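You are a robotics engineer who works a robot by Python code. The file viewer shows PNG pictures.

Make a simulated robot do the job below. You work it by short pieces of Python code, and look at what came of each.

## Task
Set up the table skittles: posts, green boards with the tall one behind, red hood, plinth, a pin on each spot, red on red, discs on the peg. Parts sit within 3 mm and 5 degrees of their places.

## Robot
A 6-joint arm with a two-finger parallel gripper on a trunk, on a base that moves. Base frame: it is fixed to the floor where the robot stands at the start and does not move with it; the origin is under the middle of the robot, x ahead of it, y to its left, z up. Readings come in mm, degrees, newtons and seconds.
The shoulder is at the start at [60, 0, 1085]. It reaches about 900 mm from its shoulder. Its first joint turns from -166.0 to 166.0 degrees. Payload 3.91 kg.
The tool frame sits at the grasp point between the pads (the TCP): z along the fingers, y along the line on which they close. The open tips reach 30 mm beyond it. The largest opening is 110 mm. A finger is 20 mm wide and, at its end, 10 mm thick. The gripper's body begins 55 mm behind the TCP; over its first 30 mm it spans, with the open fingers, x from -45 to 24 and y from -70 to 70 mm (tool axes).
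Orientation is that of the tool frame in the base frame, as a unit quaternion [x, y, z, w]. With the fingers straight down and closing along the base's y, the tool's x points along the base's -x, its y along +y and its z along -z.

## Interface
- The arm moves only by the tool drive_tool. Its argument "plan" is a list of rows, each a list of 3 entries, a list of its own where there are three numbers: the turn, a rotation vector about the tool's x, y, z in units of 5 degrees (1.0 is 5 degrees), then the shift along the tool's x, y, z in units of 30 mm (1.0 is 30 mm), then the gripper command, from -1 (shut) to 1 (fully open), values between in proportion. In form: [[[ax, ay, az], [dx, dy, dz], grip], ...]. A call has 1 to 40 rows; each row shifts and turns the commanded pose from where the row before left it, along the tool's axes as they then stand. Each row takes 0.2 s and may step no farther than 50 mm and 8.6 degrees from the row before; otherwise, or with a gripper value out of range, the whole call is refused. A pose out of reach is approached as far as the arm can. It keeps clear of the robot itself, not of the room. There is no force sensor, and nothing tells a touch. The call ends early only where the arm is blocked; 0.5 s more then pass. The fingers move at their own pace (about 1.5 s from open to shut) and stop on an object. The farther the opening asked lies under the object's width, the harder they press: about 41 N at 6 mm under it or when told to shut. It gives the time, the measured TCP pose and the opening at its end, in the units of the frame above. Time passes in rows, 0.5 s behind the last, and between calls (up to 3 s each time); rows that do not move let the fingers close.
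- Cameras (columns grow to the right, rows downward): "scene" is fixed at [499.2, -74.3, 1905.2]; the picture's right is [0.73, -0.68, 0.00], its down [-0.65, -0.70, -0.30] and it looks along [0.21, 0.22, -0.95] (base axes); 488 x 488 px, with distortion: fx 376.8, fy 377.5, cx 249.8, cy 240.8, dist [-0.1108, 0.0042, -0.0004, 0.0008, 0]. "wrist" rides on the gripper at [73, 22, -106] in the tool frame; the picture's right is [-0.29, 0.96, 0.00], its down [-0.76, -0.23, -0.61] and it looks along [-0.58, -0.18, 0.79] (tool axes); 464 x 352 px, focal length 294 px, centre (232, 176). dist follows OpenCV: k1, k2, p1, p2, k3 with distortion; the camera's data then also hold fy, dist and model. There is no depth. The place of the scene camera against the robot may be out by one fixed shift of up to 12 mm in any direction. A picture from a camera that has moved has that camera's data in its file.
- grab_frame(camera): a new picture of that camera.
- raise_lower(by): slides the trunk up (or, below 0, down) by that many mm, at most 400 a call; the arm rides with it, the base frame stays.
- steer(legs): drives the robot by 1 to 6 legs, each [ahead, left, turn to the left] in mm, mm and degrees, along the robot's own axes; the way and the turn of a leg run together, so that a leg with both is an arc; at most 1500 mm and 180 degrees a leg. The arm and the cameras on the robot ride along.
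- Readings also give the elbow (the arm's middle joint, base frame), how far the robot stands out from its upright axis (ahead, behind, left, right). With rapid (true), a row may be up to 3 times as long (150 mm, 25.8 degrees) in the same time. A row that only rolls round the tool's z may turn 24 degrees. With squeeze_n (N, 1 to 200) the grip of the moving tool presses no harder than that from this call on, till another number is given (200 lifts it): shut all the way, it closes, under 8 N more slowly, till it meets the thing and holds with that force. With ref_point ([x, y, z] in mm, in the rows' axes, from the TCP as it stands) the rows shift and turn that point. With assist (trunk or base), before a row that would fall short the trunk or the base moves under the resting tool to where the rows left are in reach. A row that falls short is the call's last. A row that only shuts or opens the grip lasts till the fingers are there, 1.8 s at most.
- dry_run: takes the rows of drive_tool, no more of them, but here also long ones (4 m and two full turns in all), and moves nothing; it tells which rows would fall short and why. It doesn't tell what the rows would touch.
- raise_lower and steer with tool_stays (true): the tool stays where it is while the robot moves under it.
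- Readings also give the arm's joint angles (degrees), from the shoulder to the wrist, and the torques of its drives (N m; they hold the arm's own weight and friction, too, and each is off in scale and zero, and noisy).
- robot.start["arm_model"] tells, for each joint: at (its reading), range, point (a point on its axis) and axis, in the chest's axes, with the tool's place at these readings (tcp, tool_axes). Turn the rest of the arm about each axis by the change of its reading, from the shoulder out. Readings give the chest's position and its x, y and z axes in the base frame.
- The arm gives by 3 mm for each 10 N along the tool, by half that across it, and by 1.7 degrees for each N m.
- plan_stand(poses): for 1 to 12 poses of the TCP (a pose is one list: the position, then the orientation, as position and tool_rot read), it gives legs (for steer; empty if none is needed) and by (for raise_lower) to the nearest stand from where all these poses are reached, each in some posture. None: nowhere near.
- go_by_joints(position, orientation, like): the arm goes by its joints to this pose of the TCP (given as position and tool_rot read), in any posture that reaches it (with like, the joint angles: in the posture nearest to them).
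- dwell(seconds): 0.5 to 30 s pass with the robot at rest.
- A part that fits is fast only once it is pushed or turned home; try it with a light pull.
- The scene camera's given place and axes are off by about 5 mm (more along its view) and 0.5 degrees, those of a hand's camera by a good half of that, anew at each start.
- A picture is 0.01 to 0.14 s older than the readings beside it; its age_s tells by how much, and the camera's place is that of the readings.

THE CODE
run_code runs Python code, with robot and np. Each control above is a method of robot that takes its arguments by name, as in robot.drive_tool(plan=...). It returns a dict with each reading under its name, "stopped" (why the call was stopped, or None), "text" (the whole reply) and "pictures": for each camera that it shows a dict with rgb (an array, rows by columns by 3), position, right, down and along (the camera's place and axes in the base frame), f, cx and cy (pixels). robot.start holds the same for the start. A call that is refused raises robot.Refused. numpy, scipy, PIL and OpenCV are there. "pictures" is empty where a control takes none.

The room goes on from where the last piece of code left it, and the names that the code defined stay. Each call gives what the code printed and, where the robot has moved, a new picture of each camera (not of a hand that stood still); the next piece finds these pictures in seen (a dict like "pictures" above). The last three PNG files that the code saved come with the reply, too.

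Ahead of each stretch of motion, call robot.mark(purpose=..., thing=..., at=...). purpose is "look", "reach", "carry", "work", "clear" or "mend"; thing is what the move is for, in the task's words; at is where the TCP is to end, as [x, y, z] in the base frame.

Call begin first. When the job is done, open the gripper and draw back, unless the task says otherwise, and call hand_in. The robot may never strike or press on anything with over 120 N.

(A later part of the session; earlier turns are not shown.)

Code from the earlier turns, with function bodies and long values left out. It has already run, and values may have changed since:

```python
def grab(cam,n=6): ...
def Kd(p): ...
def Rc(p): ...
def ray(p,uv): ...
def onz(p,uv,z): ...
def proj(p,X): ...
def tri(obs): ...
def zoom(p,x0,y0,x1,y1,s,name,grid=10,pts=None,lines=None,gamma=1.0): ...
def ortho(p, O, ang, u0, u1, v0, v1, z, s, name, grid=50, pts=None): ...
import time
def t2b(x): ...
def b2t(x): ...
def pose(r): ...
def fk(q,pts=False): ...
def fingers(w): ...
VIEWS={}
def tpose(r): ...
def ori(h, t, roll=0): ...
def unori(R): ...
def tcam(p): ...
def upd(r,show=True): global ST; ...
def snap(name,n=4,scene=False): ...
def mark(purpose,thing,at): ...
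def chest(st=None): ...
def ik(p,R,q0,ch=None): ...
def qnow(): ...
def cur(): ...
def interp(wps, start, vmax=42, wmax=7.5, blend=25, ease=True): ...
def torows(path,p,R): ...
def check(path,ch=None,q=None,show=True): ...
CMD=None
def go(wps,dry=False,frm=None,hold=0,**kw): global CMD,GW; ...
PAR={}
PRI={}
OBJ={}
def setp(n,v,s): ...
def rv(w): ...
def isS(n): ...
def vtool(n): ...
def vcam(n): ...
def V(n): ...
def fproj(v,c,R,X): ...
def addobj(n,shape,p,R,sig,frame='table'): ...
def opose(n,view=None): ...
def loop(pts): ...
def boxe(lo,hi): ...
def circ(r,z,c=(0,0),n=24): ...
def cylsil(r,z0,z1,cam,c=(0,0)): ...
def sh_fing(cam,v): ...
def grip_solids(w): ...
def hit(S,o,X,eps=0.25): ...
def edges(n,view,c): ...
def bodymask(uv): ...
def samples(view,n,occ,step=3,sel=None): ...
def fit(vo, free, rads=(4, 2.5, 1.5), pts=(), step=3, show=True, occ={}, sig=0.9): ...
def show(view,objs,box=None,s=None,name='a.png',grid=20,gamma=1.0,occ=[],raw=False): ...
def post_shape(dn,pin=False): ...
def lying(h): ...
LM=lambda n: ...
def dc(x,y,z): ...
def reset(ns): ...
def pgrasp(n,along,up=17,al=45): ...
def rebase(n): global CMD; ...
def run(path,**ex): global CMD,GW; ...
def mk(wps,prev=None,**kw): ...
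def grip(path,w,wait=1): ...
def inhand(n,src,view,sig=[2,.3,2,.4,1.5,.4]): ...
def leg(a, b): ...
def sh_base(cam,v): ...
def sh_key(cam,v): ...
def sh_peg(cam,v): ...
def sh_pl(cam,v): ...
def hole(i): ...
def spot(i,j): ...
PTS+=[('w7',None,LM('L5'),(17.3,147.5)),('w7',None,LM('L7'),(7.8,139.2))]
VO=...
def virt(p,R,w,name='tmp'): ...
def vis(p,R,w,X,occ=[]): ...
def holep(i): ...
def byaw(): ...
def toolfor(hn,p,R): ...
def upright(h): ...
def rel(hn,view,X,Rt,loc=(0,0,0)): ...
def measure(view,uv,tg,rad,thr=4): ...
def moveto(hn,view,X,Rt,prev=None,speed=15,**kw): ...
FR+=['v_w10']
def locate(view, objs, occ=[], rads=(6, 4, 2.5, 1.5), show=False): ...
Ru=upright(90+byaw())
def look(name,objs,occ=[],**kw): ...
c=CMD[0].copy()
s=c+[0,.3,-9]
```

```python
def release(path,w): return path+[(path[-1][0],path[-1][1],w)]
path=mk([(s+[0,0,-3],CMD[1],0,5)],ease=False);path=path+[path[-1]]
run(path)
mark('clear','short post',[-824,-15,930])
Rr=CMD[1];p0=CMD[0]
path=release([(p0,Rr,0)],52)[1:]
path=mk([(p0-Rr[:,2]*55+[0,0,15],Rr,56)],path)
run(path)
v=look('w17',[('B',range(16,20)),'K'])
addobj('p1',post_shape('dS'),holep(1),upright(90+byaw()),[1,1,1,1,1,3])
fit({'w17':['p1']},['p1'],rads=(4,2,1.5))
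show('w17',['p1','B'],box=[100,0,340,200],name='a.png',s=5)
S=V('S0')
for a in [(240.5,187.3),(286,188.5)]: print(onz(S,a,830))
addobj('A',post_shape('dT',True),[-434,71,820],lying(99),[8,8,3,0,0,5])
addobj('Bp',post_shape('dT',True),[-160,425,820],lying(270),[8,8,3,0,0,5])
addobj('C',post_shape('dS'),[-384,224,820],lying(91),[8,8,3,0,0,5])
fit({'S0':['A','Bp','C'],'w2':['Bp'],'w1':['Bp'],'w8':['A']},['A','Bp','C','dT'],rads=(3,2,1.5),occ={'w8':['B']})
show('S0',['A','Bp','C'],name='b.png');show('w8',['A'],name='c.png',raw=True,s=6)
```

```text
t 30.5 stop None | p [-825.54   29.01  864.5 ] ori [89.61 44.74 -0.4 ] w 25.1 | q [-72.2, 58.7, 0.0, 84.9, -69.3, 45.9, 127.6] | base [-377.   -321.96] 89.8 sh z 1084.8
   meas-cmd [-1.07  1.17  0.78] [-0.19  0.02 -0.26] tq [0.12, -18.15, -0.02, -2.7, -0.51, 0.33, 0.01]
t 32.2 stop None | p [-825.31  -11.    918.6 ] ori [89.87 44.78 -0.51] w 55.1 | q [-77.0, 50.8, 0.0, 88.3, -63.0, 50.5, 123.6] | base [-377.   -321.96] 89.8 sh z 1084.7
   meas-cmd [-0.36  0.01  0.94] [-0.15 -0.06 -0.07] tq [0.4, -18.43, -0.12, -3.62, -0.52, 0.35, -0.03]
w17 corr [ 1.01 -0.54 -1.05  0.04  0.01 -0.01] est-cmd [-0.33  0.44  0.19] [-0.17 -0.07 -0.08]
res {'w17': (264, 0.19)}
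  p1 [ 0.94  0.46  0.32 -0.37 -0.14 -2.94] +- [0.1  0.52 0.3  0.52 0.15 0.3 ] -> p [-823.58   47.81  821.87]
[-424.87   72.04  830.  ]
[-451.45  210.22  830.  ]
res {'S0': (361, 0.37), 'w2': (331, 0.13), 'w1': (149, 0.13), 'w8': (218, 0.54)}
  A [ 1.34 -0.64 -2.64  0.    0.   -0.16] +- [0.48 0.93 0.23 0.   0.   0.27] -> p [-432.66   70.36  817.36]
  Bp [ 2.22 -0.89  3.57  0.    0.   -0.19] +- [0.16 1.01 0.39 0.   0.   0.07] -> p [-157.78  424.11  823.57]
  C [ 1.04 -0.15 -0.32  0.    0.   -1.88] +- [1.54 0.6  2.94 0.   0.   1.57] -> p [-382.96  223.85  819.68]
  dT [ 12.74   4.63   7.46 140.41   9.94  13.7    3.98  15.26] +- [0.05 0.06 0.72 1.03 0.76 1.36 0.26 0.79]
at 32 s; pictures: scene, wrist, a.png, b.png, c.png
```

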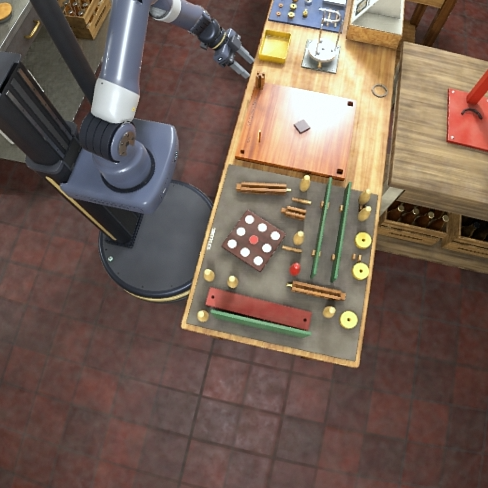

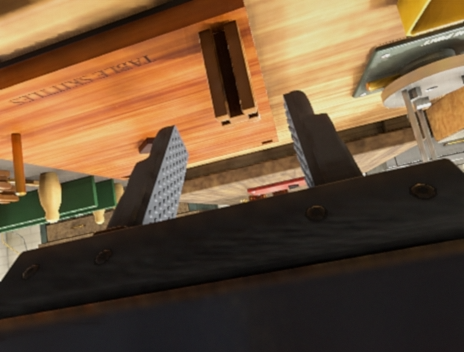

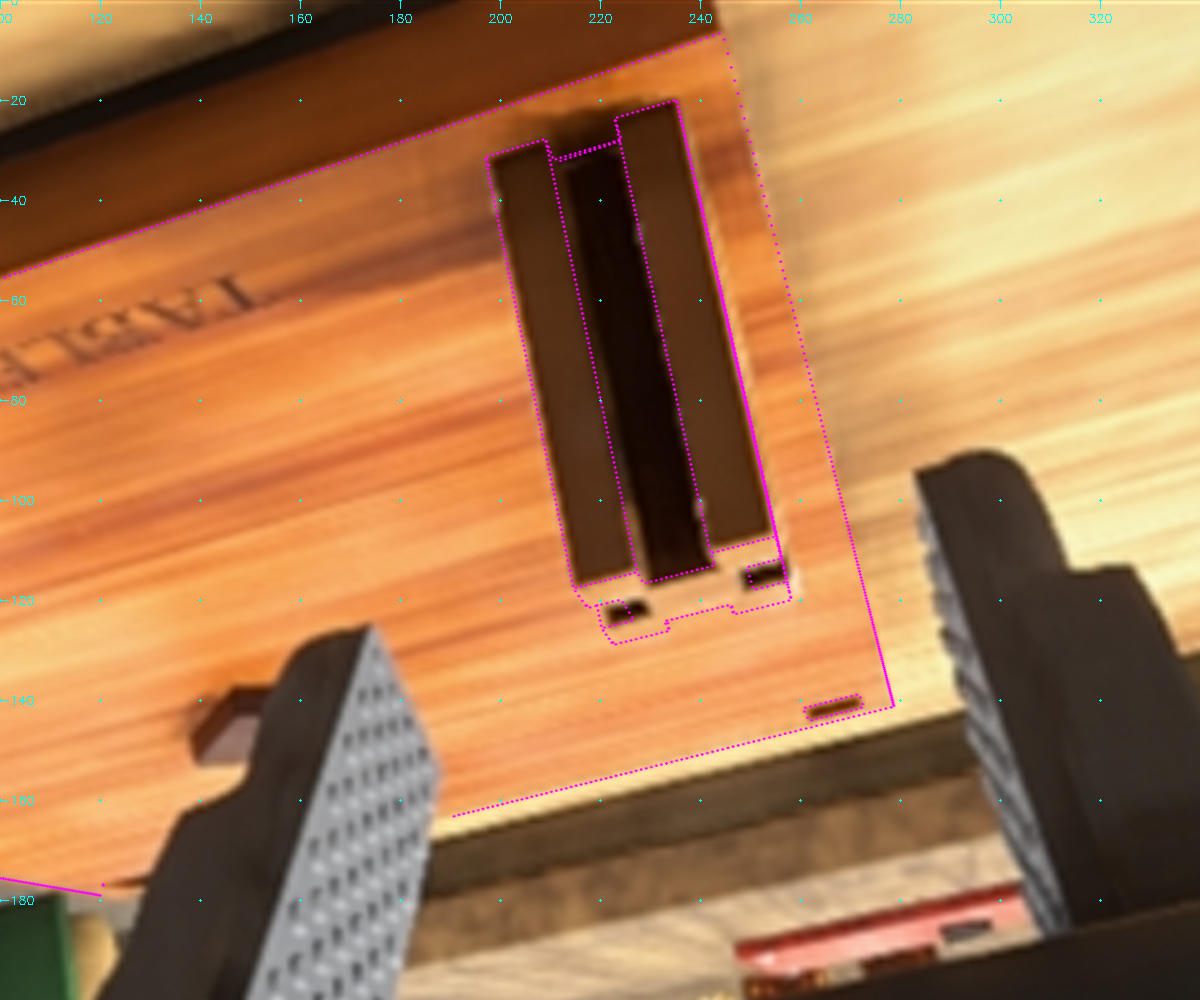

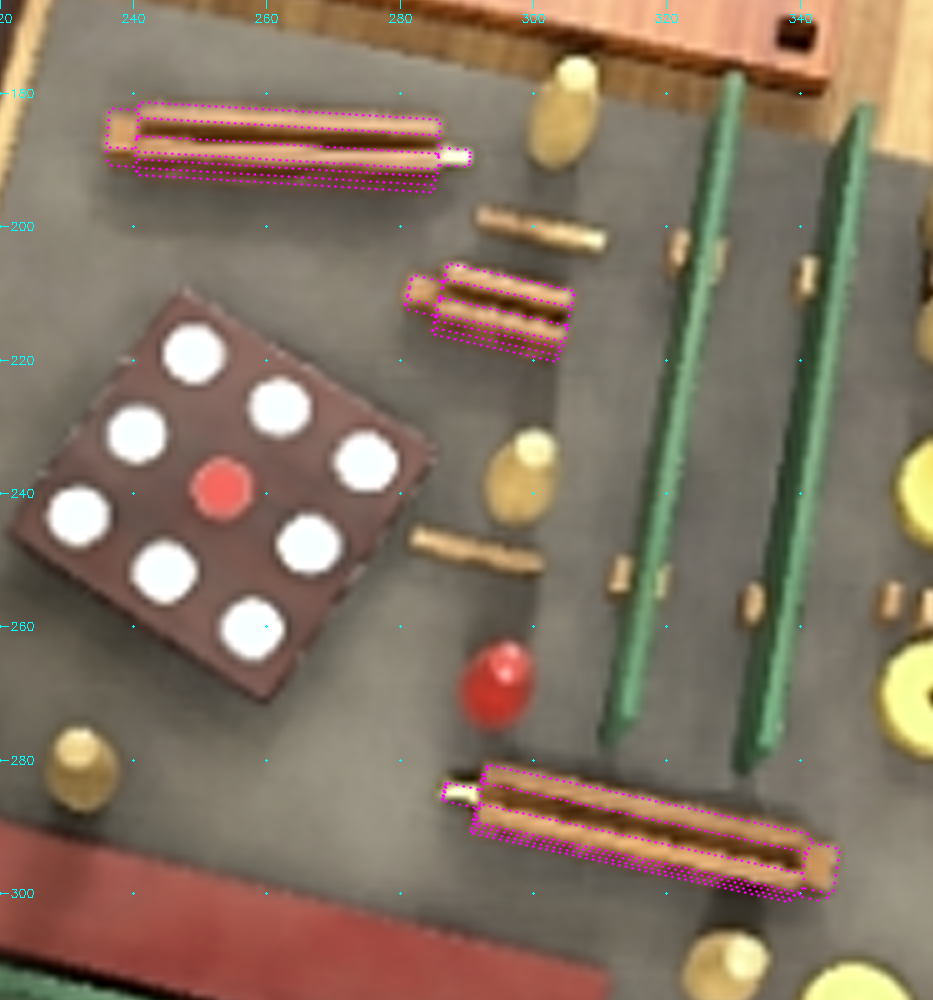

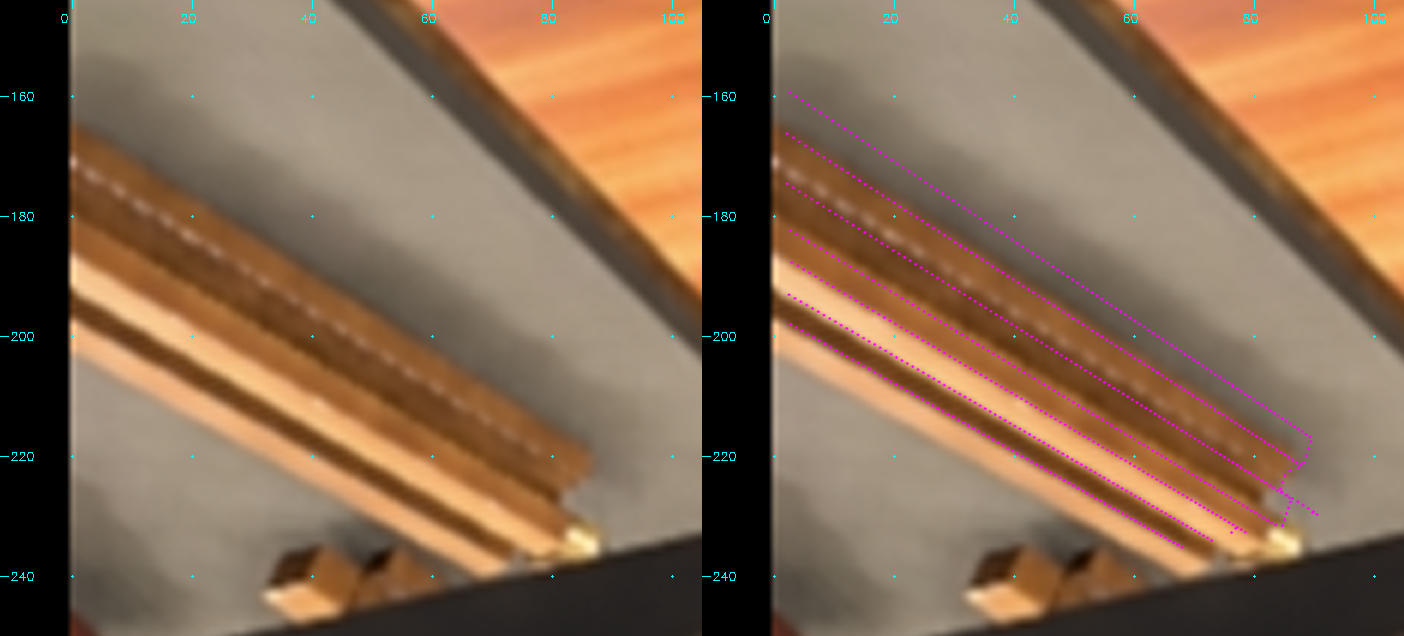

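```python
PAR['A'][:]=[5,0,3,0,0,0]
fit({'S0':['A'],'w8':['A']},['A'],rads=(3,2,1.5),occ={'w8':['B']})
g,Rg=pgrasp('A',55,17.5);print(g,unori(Rg))
mark('reach','tall post',g)
rebase('w17')
path=mk([([-760,0,960],ori(90,32),56),([-560,70,975],ori(96,-15),56),(g+[0,0,60],Rg,56)]);check(path)
run(path)
v=look('w18',[],scene=True)
fit({'w18':['A','P'],'S0':['A','P'],'w8':['A'],'w7':['P']},['A','dT','v_w18'],rads=(5,3,2,1.5),occ={'w8':['B'],'w7':['hD']})
show('w18',['A','P','B'],box=[0,0,464,260],name='a.png',s=3)
```

```text
res {'S0': (132, 0.28), 'w8': (213, 0.22)}
  A [ 4.96 -0.67  2.    0.    0.    0.44] +- [0.41 0.64 0.21 0.   0.   0.24] -> p [-429.04   70.33  822.  ]
[-438.06  124.59  839.5 ] [ 99.44 -45.    -0.  ]
rebase [-0.33  0.44  0.19] [-0.17 -0.07 -0.08]
rows 14 ik err 0.04 margin [ 89.  57.  50. 104.  21.  52.] max step [ 7.  7.  6. 12.  8. 17.] end [-9. 61. 71. -0. 94. -0.]
t 36.2 stop None | p [-436.34  123.15  897.8 ] ori [ 99.4  -44.66   0.21] w 55.1 | q [-9.1, 60.3, 0.0, 71.5, -0.2, 92.8, -0.5] | base [-377.   -321.96] 89.8 sh z 1084.7
   meas-cmd [ 1.72 -1.43 -1.7 ] [ 0.31  0.2  -0.19] tq [-0.32, -21.06, -0.05, -3.18, -0.04, 0.63, 0.0]
w18 corr [ 0.11 -0.3  -0.47  0.    0.    0.  ] est-cmd [ 1.61 -1.13 -1.23] [ 0.28  0.22 -0.19]
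res {'w18': (431, 0.28), 'S0': (328, 0.23), 'w8': (214, 0.16), 'w7': (142, 0.15)}
  A [4.17 1.4  2.48 0.   0.   0.6 ] +- [0.24 0.32 0.17 0.   0.   0.12] -> p [-429.83   72.4   822.48]
  dT [ 12.61   4.63   6.87 137.96   8.91  14.55   4.    15.73] +- [0.05 0.07 0.72 0.94 0.2  0.37 0.75 1.46] 
  v_w18 [-1.01  0.8  -1.72  0.03  0.08  0.04] +- [0.25 0.22 0.32 0.08 0.07 0.06]
at 36 s; pictures: scene, wrist, a.png
```

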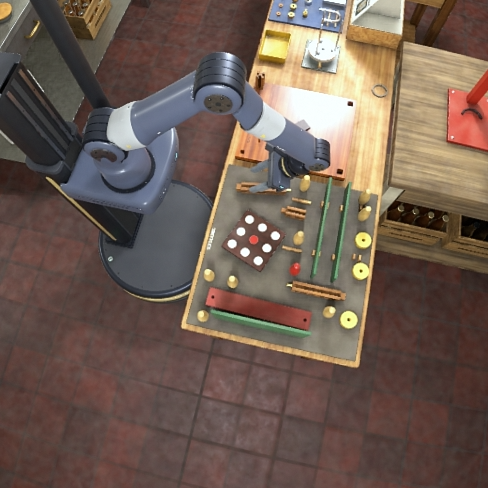

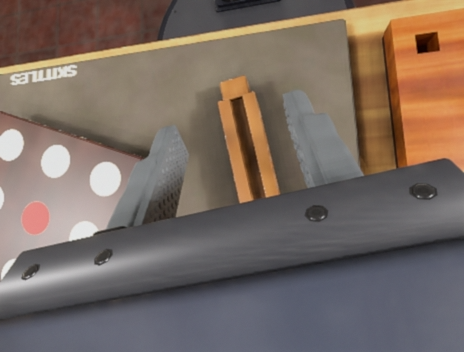

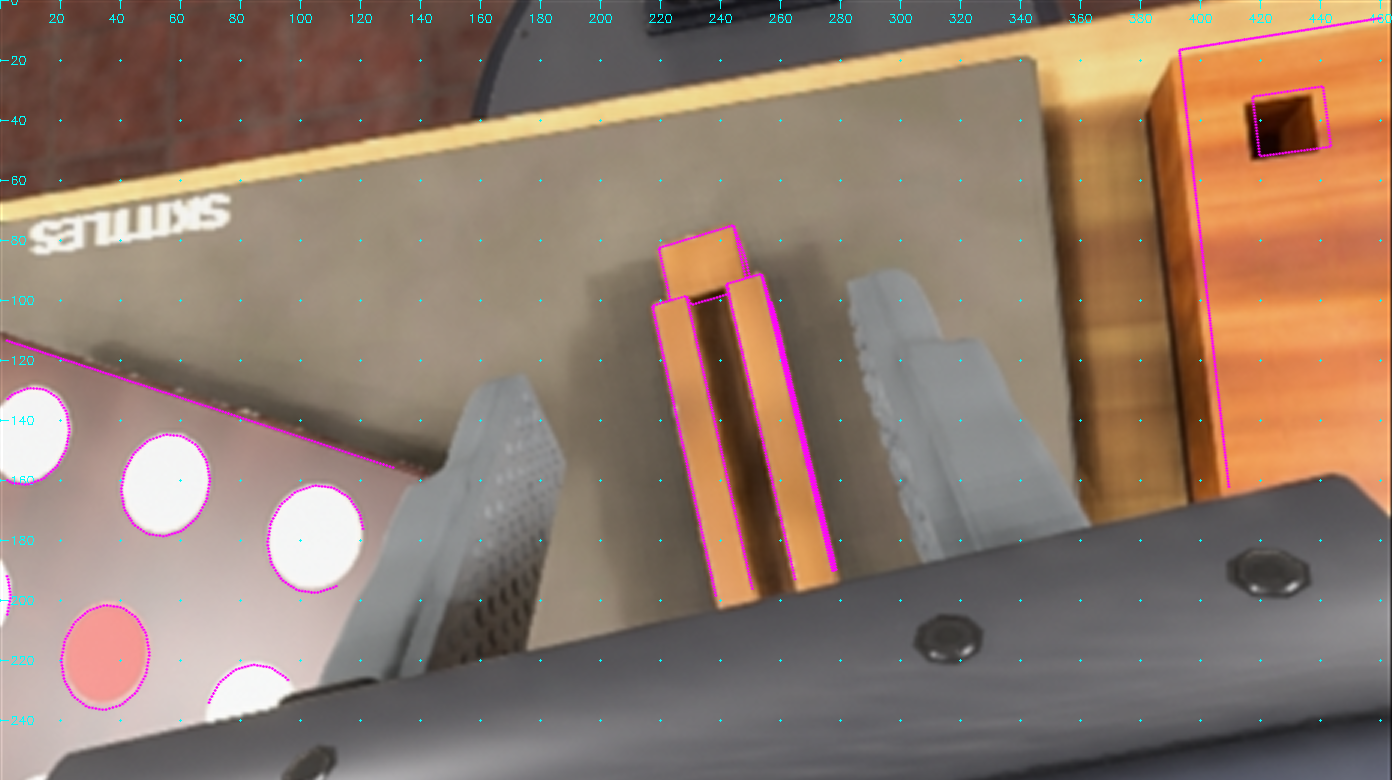

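```python
setp('wi',[0,0,0,0],[1,1,1,1]) # % focal, k1*100, dcx, dcy
def fproj(v,c,R,X):
    Y=(X-c)@R;z=np.maximum(Y[:,2],1);x=Y[:,0]/z;y=Y[:,1]/z
    if 'dist' in v:
        d=v['dist'];r2=x*x+y*y;k=1+d[0]*r2+d[1]*r2*r2
        x,y=x*k+2*d[2]*x*y+d[3]*(r2+2*x*x),y*k+d[2]*(r2+2*y*y)+2*d[3]*x*y
        return np.c_[v['f']*x+v['cx']-.5,v['fy']*y+v['cy']-.5]
    a=PAR['wi'];k=v['f']*(1+a[0]/100)*(1+a[1]/100*np.minimum(x*x+y*y,2))
    return np.c_[k*x+v['cx']+a[2],k*y+v['cy']+a[3]]
BE=('B',range(16,20))
locate('w18',['B'],rads=(6,4,2))
fit({'w18':['A','P'],'S0':['A','P'],'w8':['A'],'w7':['P']},['A','P'],rads=(5,3,2,1.5),occ={'w8':['B'],'w7':['hD']},show=False)
VO.update({'w18':['A','P','B','F'],'w17':[BE,'K','G','F'],'w8':['B','G','hD','A'],'S0':['D','B','P','K','G','A','Bp','C'],'w2':['F','D','Bp'],'w1':['F','D','Bp']})
FR=[n for n in dict.fromkeys(FR) if not n.startswith('v_') or n[2:] in VO]+['A','Bp','C','dT','he','dK','dG','hD']
t0=time.time()
fit(VO,FR,rads=(3,2,1.5),pts=PTS,show=False,occ={'w17':['p1']});print(time.time()-t0)
def pr(*ns):
    for n in ns: print(n,PAR[n],opose(n)[0] if n in OBJ else '')
pr('he','sc','dS','dT','dB','dP','B','P','A','D','Bp','v_w18','v_w8','v_w7')
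fit(VO,FR+['wi','fing'],rads=(2,1.5,1.2),pts=PTS,occ={'w17':['p1']})
show('w18',['A','P','B'],box=[0,0,464,260],name='a.png',s=3)
```

```text
28.2573082447052
he [-4.77 -0.84 -0.62  0.06  0.09  0.04] 
sc [  4.83   0.11 -16.5    0.07  -0.06   0.01] 
dS [12.72  4.61  8.29 59.11  6.12 14.75] 
dT [ 12.72   4.66   6.77 138.25   9.01  14.65   4.01  15.26] 
dB [135.24 159.27   6.76   9.86  19.92  19.94  20.  ] 
dP [68.03 46.08 12.97 10.  ] 
B [-0.74 -3.05 -6.92 -0.05  0.09  0.26] [-688.74  205.95  821.08]
P [ 5.83 -0.2   2.08  0.    0.   -0.41] [-268.17  145.8   830.08]
A [4.58 0.78 2.6  0.   0.   0.58] [-429.42   71.78  822.6 ]
D [ 7.13 -0.35 25.21  0.    0.    0.11] [-12.87 390.65 822.21]
Bp [ 1.51 -3.84  2.23  0.    0.   -0.2 ] [-158.49  421.16  822.23]
v_w18 [-0.76  0.82 -0.13 -0.01  0.08  0.01] 
v_w8 [ 0.14 -0.02  1.58  0.01 -0.02 -0.01] 
v_w7 [ 0.2   1.14 -0.09  0.06  0.01 -0.05] 
res {'w0': (131, 0.19), 'w1': (371, 0.13), 'w2': (605, 0.15), 'w3': (353, 0.26), 'S0': (831, 0.22), 'Sw2': (14, 0.19), 'Sw3': (14, 0.23), 'w7': (486, 0.15), 'w4': (218, 0.25), 'w5': (235, 0.28), 'w6': (217, 0.3), 'w8': (695, 0.14), 'w9': (455, 0.14), 'w10': (441, 0.16), 'w18': (611, 0.14), 'w17': (319, 0.1)}
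  sc [  4.02  -1.28 -13.47   0.12  -0.13   0.08] +- [2.18 3.87 1.92 0.2  0.12 0.07] 
  v_w0 [ 0.58  0.34 -0.03  0.02 -0.04 -0.04] +- [0.56 0.55 0.63 0.07 0.07 0.07] 
  v_w1 [ 0.3  -0.66 -0.22 -0.04 -0.03  0.01] +- [0.53 0.52 0.62 0.07 0.07 0.07] 
  v_w2 [ 0.14  0.95 -0.25  0.03  0.   -0.  ] +- [0.38 0.41 0.5  0.08 0.07 0.07] 
  D [ 7.38 -0.6  26.37  0.    0.    0.14] +- [0.39 0.43 0.76 0.   0.   0.13] -> p [-12.62 390.4  823.37]
  dS [12.77  4.63  8.29 59.36  6.15 14.83] +- [0.05 0.03 0.21 0.22 0.05 0.13] 
  L1 [-71.74 336.4  819.98] +- [0.52 0.63 1.45] 
  L2 [ 10.45 496.51 805.44] +- [0.92 1.13 2.43] 
  L3 [  9.38   9.09 804.86] +- [1.54 1.06 4.42] 
  L4 [-98.5  457.64 823.91] +- [1.84 1.   3.85] 
  L5 [-78.62  66.29 820.69] +- [0.76 0.69 1.07] 
  L6 [-18.01  55.42 887.88] +- [1.52 0.73 3.11] 
  L7 [-133.14   43.26  885.51] +- [0.74 0.6  0.86] 
  v_w3 [-0.51 -0.56 -0.05 -0.01  0.01 -0.  ] +- [0.38 0.42 0.58 0.08 0.08 0.08] 
  v_w5 [-0.53 -0.54  0.48 -0.05  0.06  0.01] +- [0.63 0.59 0.66 0.08 0.07 0.08] 
  v_w7 [ 0.35  0.8  -0.3   0.04 -0.   -0.02] +- [0.47 0.44 0.53 0.07 0.07 0.05] 
  v_w6 [ 0. -0. -0. -0. -0.  0.] +- [0.7  0.7  0.7  0.08 0.08 0.08] 
  B [-1.18 -4.43 -6.02  0.01  0.02  0.29] +- [0.33 0.56 0.45 0.07 0.06 0.06] -> p [-689.18  204.57  821.98]
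  dB [135.28 159.47   6.78   9.87  20.    19.98  20.  ] +- [0.22 0.4  0.07 0.67 0.12 0.12 4.  ] 
  P [ 6.15 -0.92  3.8   0.    0.   -0.37] +- [0.41 0.39 0.58 0.   0.   0.11] -> p [-267.85  145.08  831.8 ]
  dP [68.11 46.17 12.99 10.  ] +- [0.16 0.12 0.07 4.  ] 
  v_w8 [ 0.04 -0.04  0.96 -0.   -0.01 -0.  ] +- [0.38 0.36 0.41 0.07 0.07 0.05] 
  v_w9 [ 0.52 -0.02  0.11 -0.   -0.01  0.02] +- [0.35 0.45 0.41 0.06 0.06 0.06] 
  v_w10 [-0.47 -0.6  -0.82 -0.02  0.04 -0.02] +- [0.36 0.47 0.41 0.06 0.06 0.06] 
  v_w17 [ 0.59 -0.44 -0.59  0.02 -0.    0.01] +- [0.37 0.39 0.36 0.06 0.05 0.06] 
  v_w18 [-0.49 -0.18 -0.33 -0.02  0.05 -0.  ] +- [0.36 0.39 0.39 0.08 0.07 0.06] 
  A [ 4.82 -0.39  3.46  0.    0.    0.6 ] +- [0.38 0.48 0.56 0.   0.   0.12] -> p [-429.18   70.61  823.46]
  Bp [ 1.37 -4.35  3.49  0.    0.   -0.19] +- [0.48 0.89 0.91 0.   0.   0.12] -> p [-158.63  420.65  823.49]
  C [ 1.07 -1.5  -0.21  0.    0.   -2.42] +- [1.6  0.73 2.94 0.   0.   1.61] -> p [-382.93  222.5   819.79]
  dT [ 12.76   4.68   7.29 138.63   9.06  14.74   4.03  15.04] +- [0.04 0.05 0.66 0.81 0.2  0.37 0.22 0.85] 
  he [-3.68 -0.74 -1.48  0.07  0.1  -0.01] +- [0.3  0.16 0.52 0.07 0.13 0.05] 
  dK [-0.06 13.1  19.92  9.23] +- [0.55 0.84 0.48 0.27] 
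  dG [  85.06 -114.35    3.91   65.  ] +- [ 0.26  0.43  0.09 10.  ] 
  hD [-0.53  0.15 -1.24 -0.28 -0.09  0.1 ] +- [0.23 0.09 0.6  0.09 0.16 0.1 ] -> p [18.88  0.15 44.07]
  wi [-0.33 -0.14 -0.   -0.44] +- [0.22 0.19 0.46 0.65] 
  fing [ 9.7  29.84  0.54] +- [0.08 0.27 0.09]
at 36 s; pictures: a.png
```

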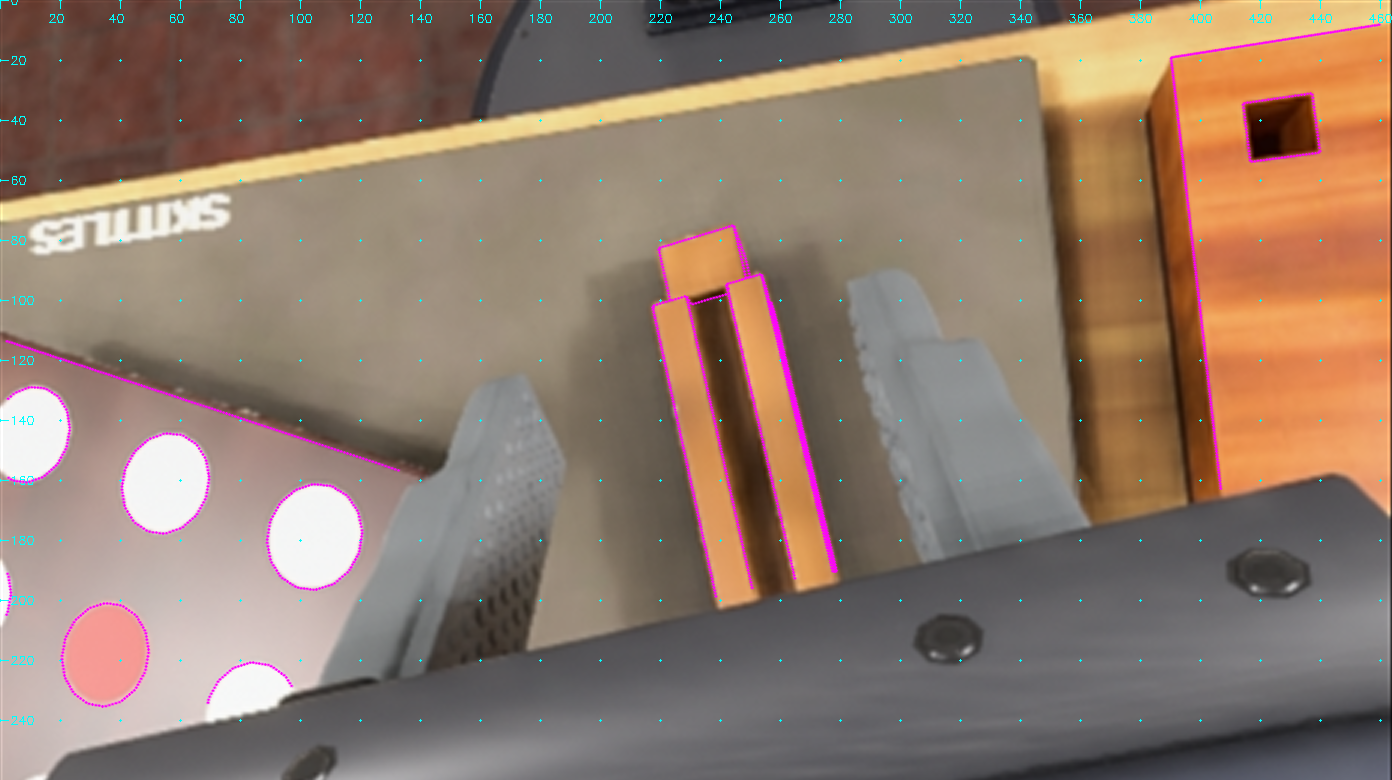

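```python
PRI['wi']=(PAR['wi'].copy(),np.zeros(4))
rebase('w18')
g,Rg=pgrasp('A',52,17.0)
run(grip(mk([(g+[0,0,20],Rg,48),(g,Rg,44,20)]),0))
v=look('w19',['P',BE,'B'])
inhand('hA','A','w19',[1.5,.3,1.5,.15,.25,.15]);print(opose('hA')[0]);OBJ['hA']['p'][1]=0
def snapR(hn):
    # the pads square the part: its y axis lies on the tool's y
    R=OBJ[hn]['R'];y=np.array([0,np.sign(R[1,1]),0.]);z=R[:,2]*[1,0,1];z/=np.linalg.norm(z);OBJ[hn]['R']=rv([-.25,0,.1])@np.c_[np.cross(y,z),y,z]
snapR('hA')
fit({'w19':['hA']},['hA'],rads=(4,2.5,1.5))
show('w19',['hA'],name='a.png',raw=True,s=4)
```

```text
rebase [ 1.01 -1.02 -1.09] [ 0.26  0.26 -0.19]
t 38.1 stop None | p [-438.47  123.41  840.  ] ori [ 99.92 -45.43   0.09] w 25.4 | q [-9.5, 67.7, 0.0, 69.1, -0.3, 88.5, -0.5] | base [-377.   -321.96] 89.8 sh z 1084.7
   meas-cmd [-0.63  1.53 -0.46] [-0.43 -0.01  0.26] tq [-0.19, -21.86, -0.19, -2.41, -0.07, 0.74, -0.02]
w19 corr [ 0.28 -0.72 -0.23  0.   -0.04 -0.01] est-cmd [-1.47  1.4  -0.12] [-0.42 -0.03  0.22]
[25.63 -1.02 50.05]
res {'w19': (263, 0.24)}
  hA [ 0.29  0.4  -0.16 -0.14  0.01  0.09] +- [0.14 0.08 0.56 0.11 0.23 0.12] -> p [25.91  0.4  49.89]
at 38 s; pictures: scene, wrist, a.png
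```

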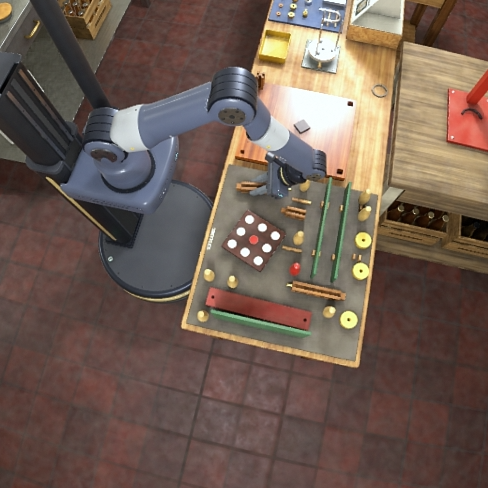

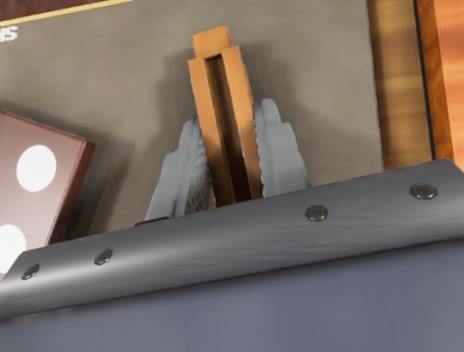

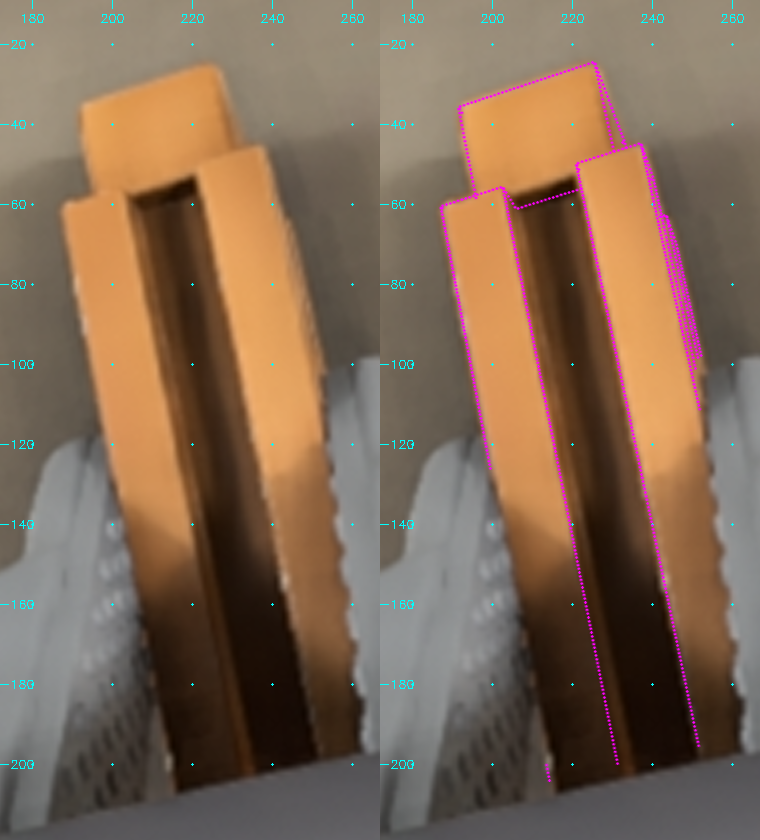

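```python
for w in('w11','w12','w13'):
    fit({w:[BE,'K']},['v_'+w],rads=(3,2,1.5),occ={w:['hD']},show=False);print(w,rel('hD',w,holep(1),Ru))
Ru=upright(90+byaw())
pf,Rf=toolfor('hA',holep(3)+[0,0,15+6],Ru);print(pf,unori(Rf),vis(pf,Rf,25,[holep(3)+[0,-10,0]],['hA']))
pm=[-735,290,965];print(vis(pm,ori(90,12),25,[holep(2),holep(3)],['hA']))
mark('carry','tall post',pf-[0,0,21])
rebase('w19')
path=mk([(CMD[0]+[0,0,50],CMD[1],0,35),([-490,150,965],ori(98,-30),0),(pm,ori(90,12),0)]);check(mk([(pf,Rf,0)],path))
run(path)
v=look('w20',['B'],['hA'],scene=True)
show('w20',['B','hA'],box=[0,0,464,260],name='a.png',s=3)
```

```text
w11 (array([-0.05,  2.13, 14.88]), array([ 0.58, -0.08, -0.26]))
w12 (array([-0.18,  0.08,  8.64]), array([-0.16, -0.16, -0.09]))
w13 (array([-0.12, -0.16,  0.49]), array([ 0.15,  0.15, -0.09]))
[-823.96  347.96  896.76] [90.06 44.59 -0.58] [(205, 17, True)]
[(78, 148, True), (341, 75, True)]
rebase [-1.47  1.4  -0.12] [-0.42 -0.03  0.22]
rows 18 ik err 0.03 margin [120.  42.  34. 117.  22.  99.] max step [ 3.  6.  5. 10.  6.  8.] end [-44.  76.  36. -47.  43.  73.]
t 41.0 stop None | p [-734.59  288.69  965.  ] ori [89.75 12.23 -0.04] w 25.4 | q [-35.4, 60.9, 0.0, 45.2, -7.9, 64.1, 38.3] | base [-377.   -321.96] 89.8 sh z 1084.9
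   meas-cmd [ 0.41 -1.31  0.  ] [ 0.23 -0.04 -0.26] tq [0.02, -24.38, 0.07, -6.31, -0.29, -0.45, -0.05]
w20 corr [-0.42 -0.88 -0.32  0.02 -0.07  0.09] est-cmd [-0.54 -1.52  0.19] [ 0.23 -0.24 -0.1 ]
at 41 s; pictures: scene, wrist, a.png
```

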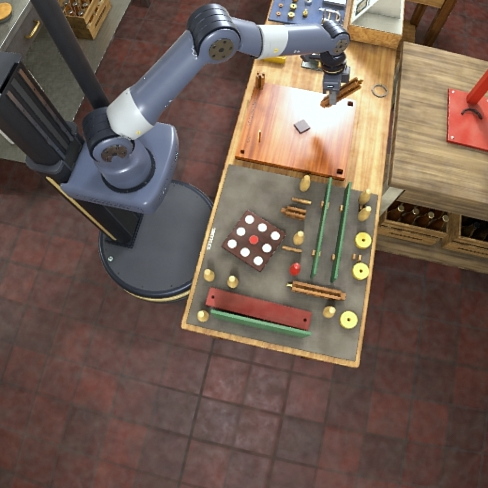

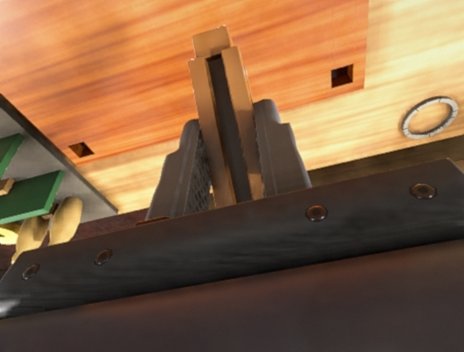

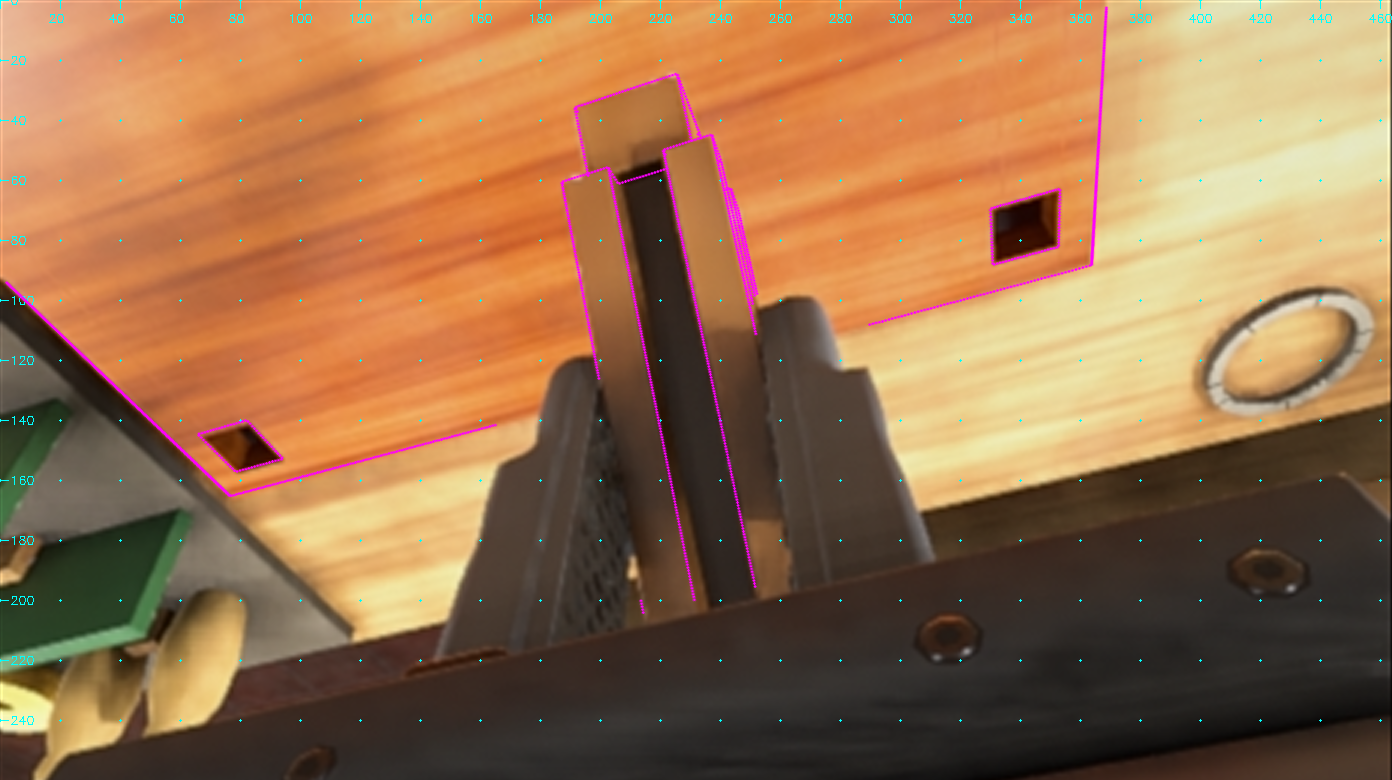

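```python
VO['w20']=['B','hA'];VO['w19']=['P','hA']
FR=[n for n in dict.fromkeys(FR+['v_w19','v_w20','hA']) if not n.startswith('v_') or n[2:] in VO]
fit(VO,FR,rads=(1.5,),pts=PTS,occ={'w17':['p1']},show=False)
pr('he','dT','dB','B','hA','v_w20')
Ru=upright(90+byaw())
rebase('w20')
pf,Rf=toolfor('hA',holep(3)+[0,0,15+5],Ru)
run(mk([(pf+[0,0,20],Rf,0),(pf,Rf,0,15)]))
v=look('w21',['B'],['hA'])
print(rel('hA','w21',holep(3),Ru,(0,0,-15)))
show('w21',['B','hA'],box=[165,0,265,90],name='a.png',raw=True,s=7)
```

```text
he [-3.68 -0.71 -1.44  0.09  0.1  -0.02] 
dT [ 12.76   4.71   6.76 138.49   9.14  14.97   4.01  15.03] 
dB [135.32 159.63   6.79   9.77  20.02  19.95  20.  ] 
B [-0.96 -4.18 -6.14  0.01  0.02  0.26] [-688.96  204.82  821.86]
hA [ 0.05  0.34  0.3  -0.17 -0.04  0.05] [25.67  0.34 50.35]
v_w20 [-0.08 -0.49 -0.28  0.   -0.03  0.07] 
rebase [-0.21 -1.13  0.24] [ 0.22 -0.2  -0.12]
t 43.5 stop None | p [-822.67  347.15  896.9 ] ori [89.73 44.53 -0.29] w 25.4 | q [-44.1, 75.8, 0.0, 37.3, -47.3, 42.3, 73.4] | base [-377.   -321.96] 89.8 sh z 1084.9
   meas-cmd [ 1.09 -0.86  1.08] [-0.01  0.2  -0.04] tq [0.05, -26.34, -0.41, -5.9, -0.56, -0.41, -0.02]
w21 corr [ 1.55 -2.3   0.05  0.    0.01  0.  ] est-cmd [ 1.51 -0.78  0.87] [ 0.08  0.12 -0.11]
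(array([ 1.39, -0.68,  5.9 ]), array([ 0.08,  0.12, -0.11]))
at 44 s; pictures: scene, wrist, a.png
```

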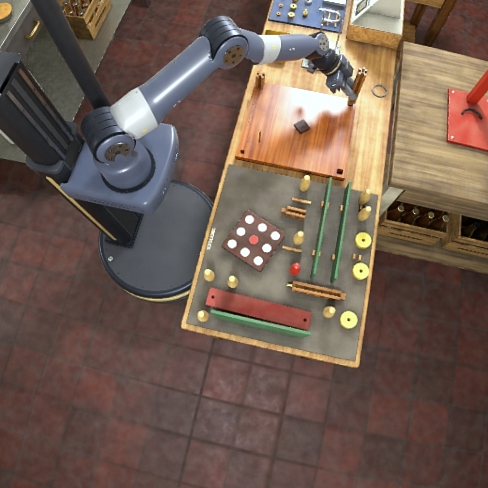

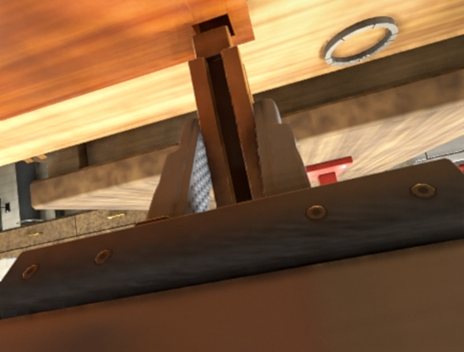

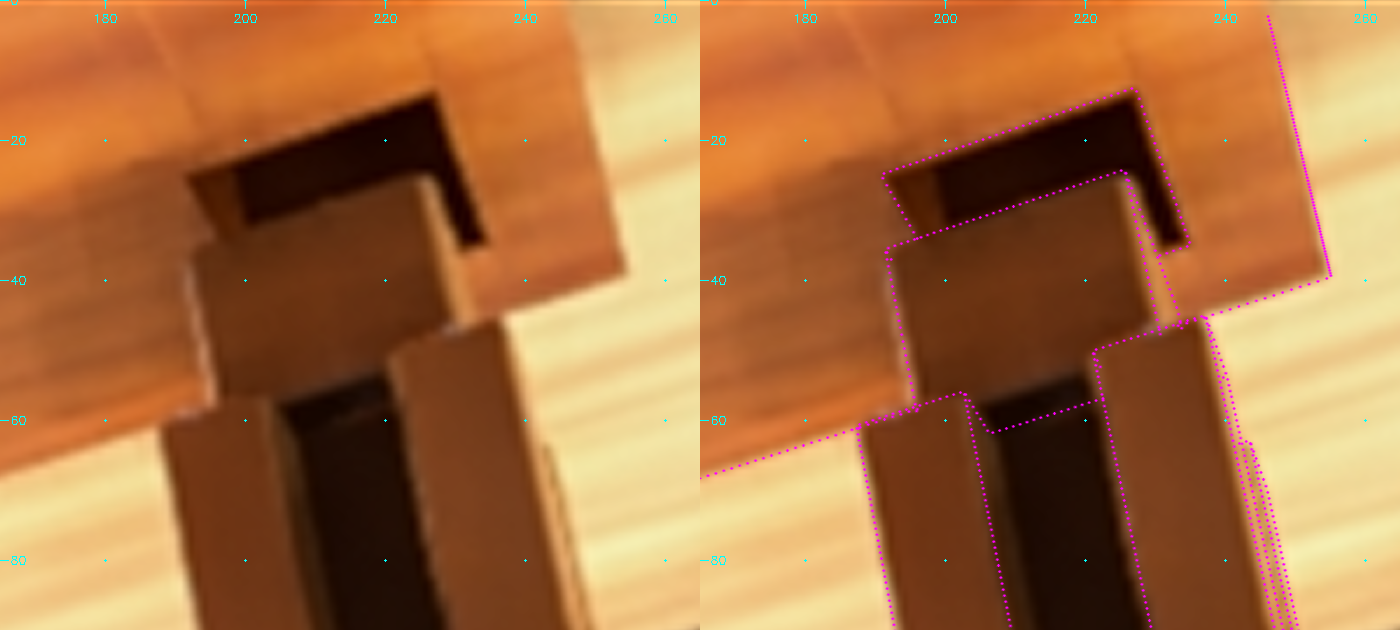

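```python
mark('work','tall post',pf-[0,0,20])
path=moveto('hA','w21',holep(3)+[0,0,15+2.5],Ru);path=moveto('hA','w21',holep(3)+[0,0,15-4],Ru,path,speed=4)
run(path)
v=look('w22',[BE],['hA'])
print(rel('hA','w22',holep(3),Ru,(0,0,-15)))
show('w22',['B','hA'],box=[165,0,265,90],name='a.png',raw=True,s=7)
```

```text
rebase [ 1.51 -0.78  0.87] [ 0.08  0.12 -0.11]
t 44.4 stop None | p [-823.92  349.22  890.9 ] ori [89.51 44.87 -0.3 ] w 25.4 | q [-44.1, 76.8, 0.0, 36.5, -47.7, 42.0, 73.9] | base [-377.   -321.96] 89.8 sh z 1085.0
   meas-cmd [-0.16  1.21  4.08] [ 0.33  0.18 -0.27] tq [0.14, -23.07, -0.01, -4.55, -0.38, -0.48, 0.02]
w22 corr [ 1.04 -1.14 -0.61 -0.   -0.03  0.02] est-cmd [0.62 1.32 3.  ] [ 0.19  0.23 -0.15]
(array([ 0.39,  1.54, -0.95]), array([ 0.19,  0.23, -0.15]))
at 44 s; pictures: scene, wrist, a.png
```

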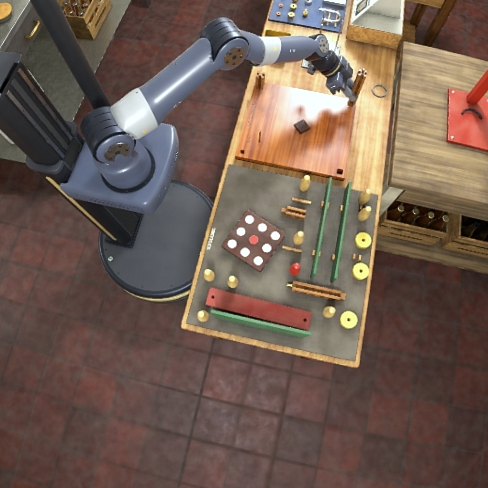

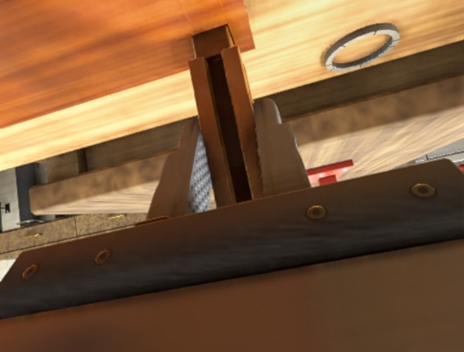

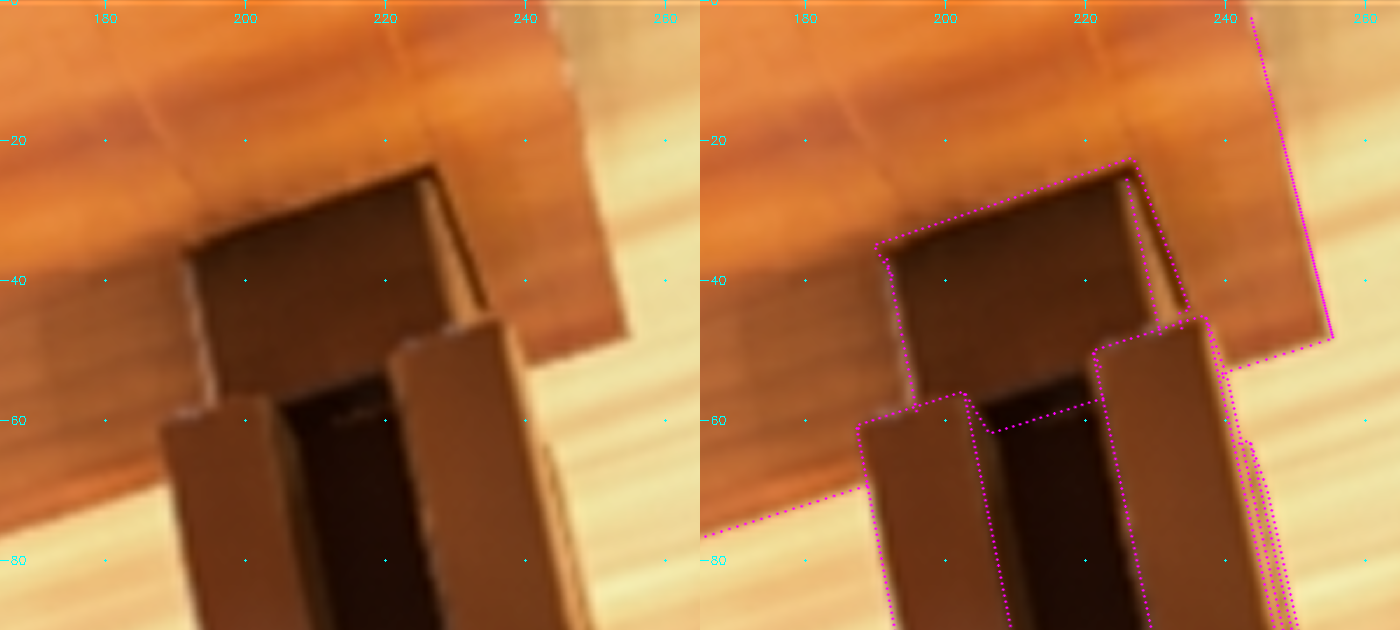

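```python
c=CMD[0].copy()
run(mk([(c+[-.4,-1.0,4],CMD[1],0,6),(c+[-.4,-1.0,-1],CMD[1],0,3)],ease=False))
v=look('w23',[BE],['hA'])
print(rel('hA','w23',holep(3),Ru,(0,0,-15)))
show('w23',['B','hA'],box=[165,0,265,90],name='a.png',raw=True,s=7)
```

```text
t 45.3 stop None | p [-823.2   348.85  885.2 ] ori [89.56 44.69 -0.27] w 25.4 | q [-44.2, 77.2, 0.0, 36.5, -47.7, 41.9, 74.1] | base [-377.   -321.96] 89.8 sh z 1084.9
   meas-cmd [ 0.96  1.84 -0.62] [ 0.15  0.21 -0.2 ] tq [0.17, -26.24, -0.21, -6.29, -0.49, -0.3, -0.04]
w23 corr [ 1.12  0.12  0.21  0.   -0.   -0.  ] est-cmd [ 0.41  1.78 -0.69] [ 0.16  0.11 -0.17]
(array([-0.07,  0.97, -5.65]), array([ 0.16,  0.11, -0.17]))
at 45 s; pictures: scene, wrist, a.png
```

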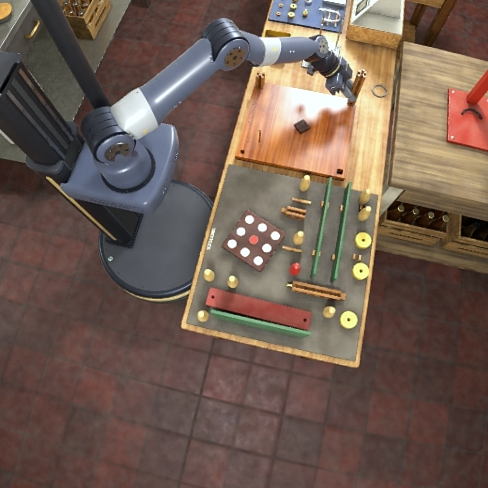

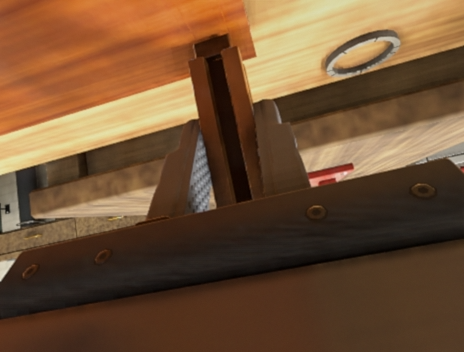

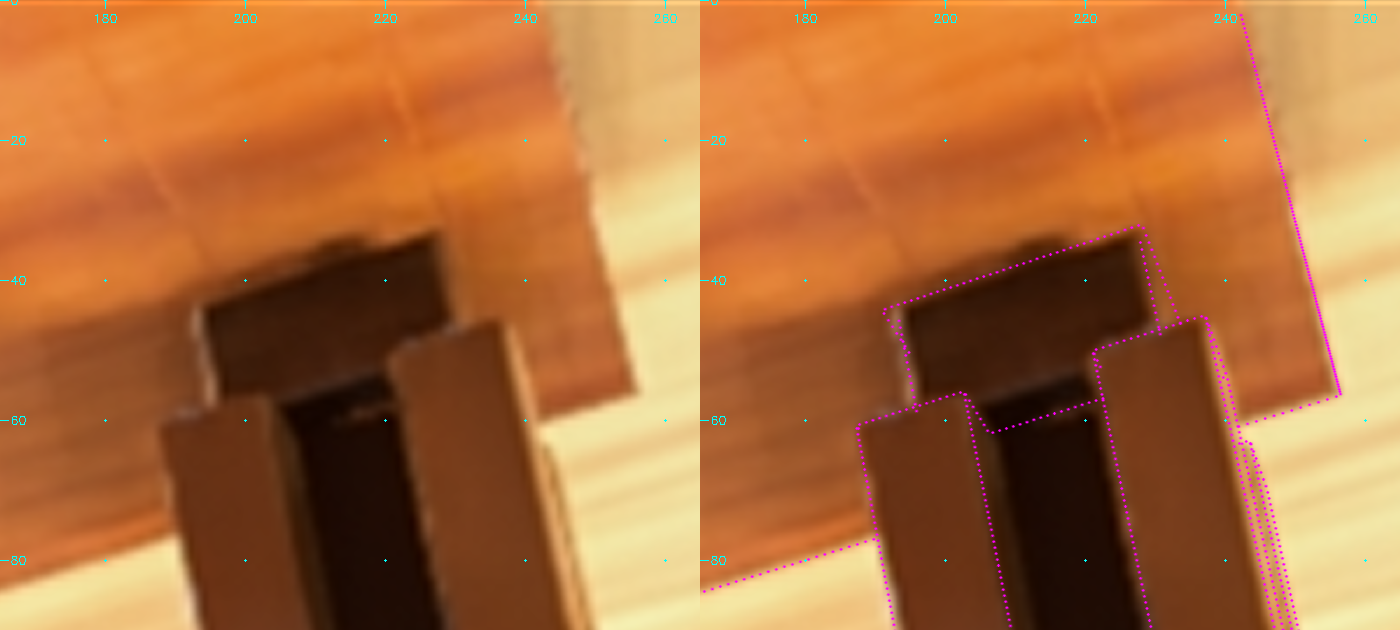

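```python
def locate(view,objs,occ=[],rads=(6,4,2.5),show=False):
    vtool(view);n='v_'+view;o=PRI[n];PRI[n]=(o[0],np.array([2,2,2,.1,.1,.1]))
    fit({view:objs},[n],rads=rads,occ={view:occ},show=False);PRI[n]=o
    fit({view:objs},[n],rads=(2,1.5),occ={view:occ},show=show)
c=CMD[0].copy();Rr=CMD[1]
run(mk([(c+[0,-.3,-13],Rr,0,5)],ease=False))
v=look('w24',[BE],['hA']);print(rel('hA','w24',holep(3),Ru))
mark('clear','tall post',CMD[0]+[30,-70,70])
p0=CMD[0]+[0,0,2.5]
path=[(p0,Rr,0),(p0,Rr,52)]
path=mk([(p0-Rr[:,2]*60,Rr,56),(p0+[25,-85,75],ori(90,35),56)],path)
run(path)
v=look('w25',[BE,'K'],[],scene=True)
addobj('p3',post_shape('dT',True),holep(3),Ru,[.7,.7,.3,.5,.5,1.5])
fit({'w25':['p3']},['p3'],rads=(3,2,1.5))
show('w25',['p3','B'],box=[0,0,464,260],name='a.png',s=3)
zoom(VIEWS['w17'],0,120,140,260,8,'b.png');zoom(VIEWS['w9'],0,150,140,260,8,'c.png')
```

```text
t 46.1 stop None | p [-824.23  348.95  876.4 ] ori [89.71 44.86 -0.39] w 25.4 | q [-44.2, 78.3, 0.0, 35.9, -48.3, 41.5, 74.8] | base [-377.   -321.96] 89.8 sh z 1085.1
   meas-cmd [-0.07  2.24  3.58] [ 0.31  0.13 -0.13] tq [0.02, -21.66, -0.3, -4.32, -0.05, -0.52, -0.02]
w24 corr [ 0.72 -0.13 -0.01 -0.   -0.01  0.  ] est-cmd [0.45 2.21 3.31] [ 0.14  0.2  -0.06]
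(array([-0.12,  1.04,  0.35]), array([ 0.14,  0.2 , -0.06]))
t 48.2 stop None | p [-800.25  262.19  950.2 ] ori [90.06 35.3  -0.16] w 56.5 | q [-46.4, 59.2, 0.0, 57.7, -37.3, 43.4, 69.2] | base [-377.   -321.96] 89.8 sh z 1084.9
   meas-cmd [-1.09  0.48 -0.12] [ 0.3  -0.13 -0.03] tq [-0.38, -22.78, -0.22, -5.75, -0.41, -0.35, 0.01]
w25 corr [ 0.72 -0.72  0.68 -0.   -0.03 -0.03] est-cmd [-0.86  1.1  -0.34] [ 0.19 -0.21  0.13]
res {'w25': (191, 0.47)}
  p3 [-0.01  0.63  0.05 -0.17 -0.07 -0.39] +- [0.27 0.39 0.27 0.47 0.11 1.17] -> p [-823.61  365.66  821.97]
at 48 s; pictures: scene, wrist, a.png, b.png, c.png
```

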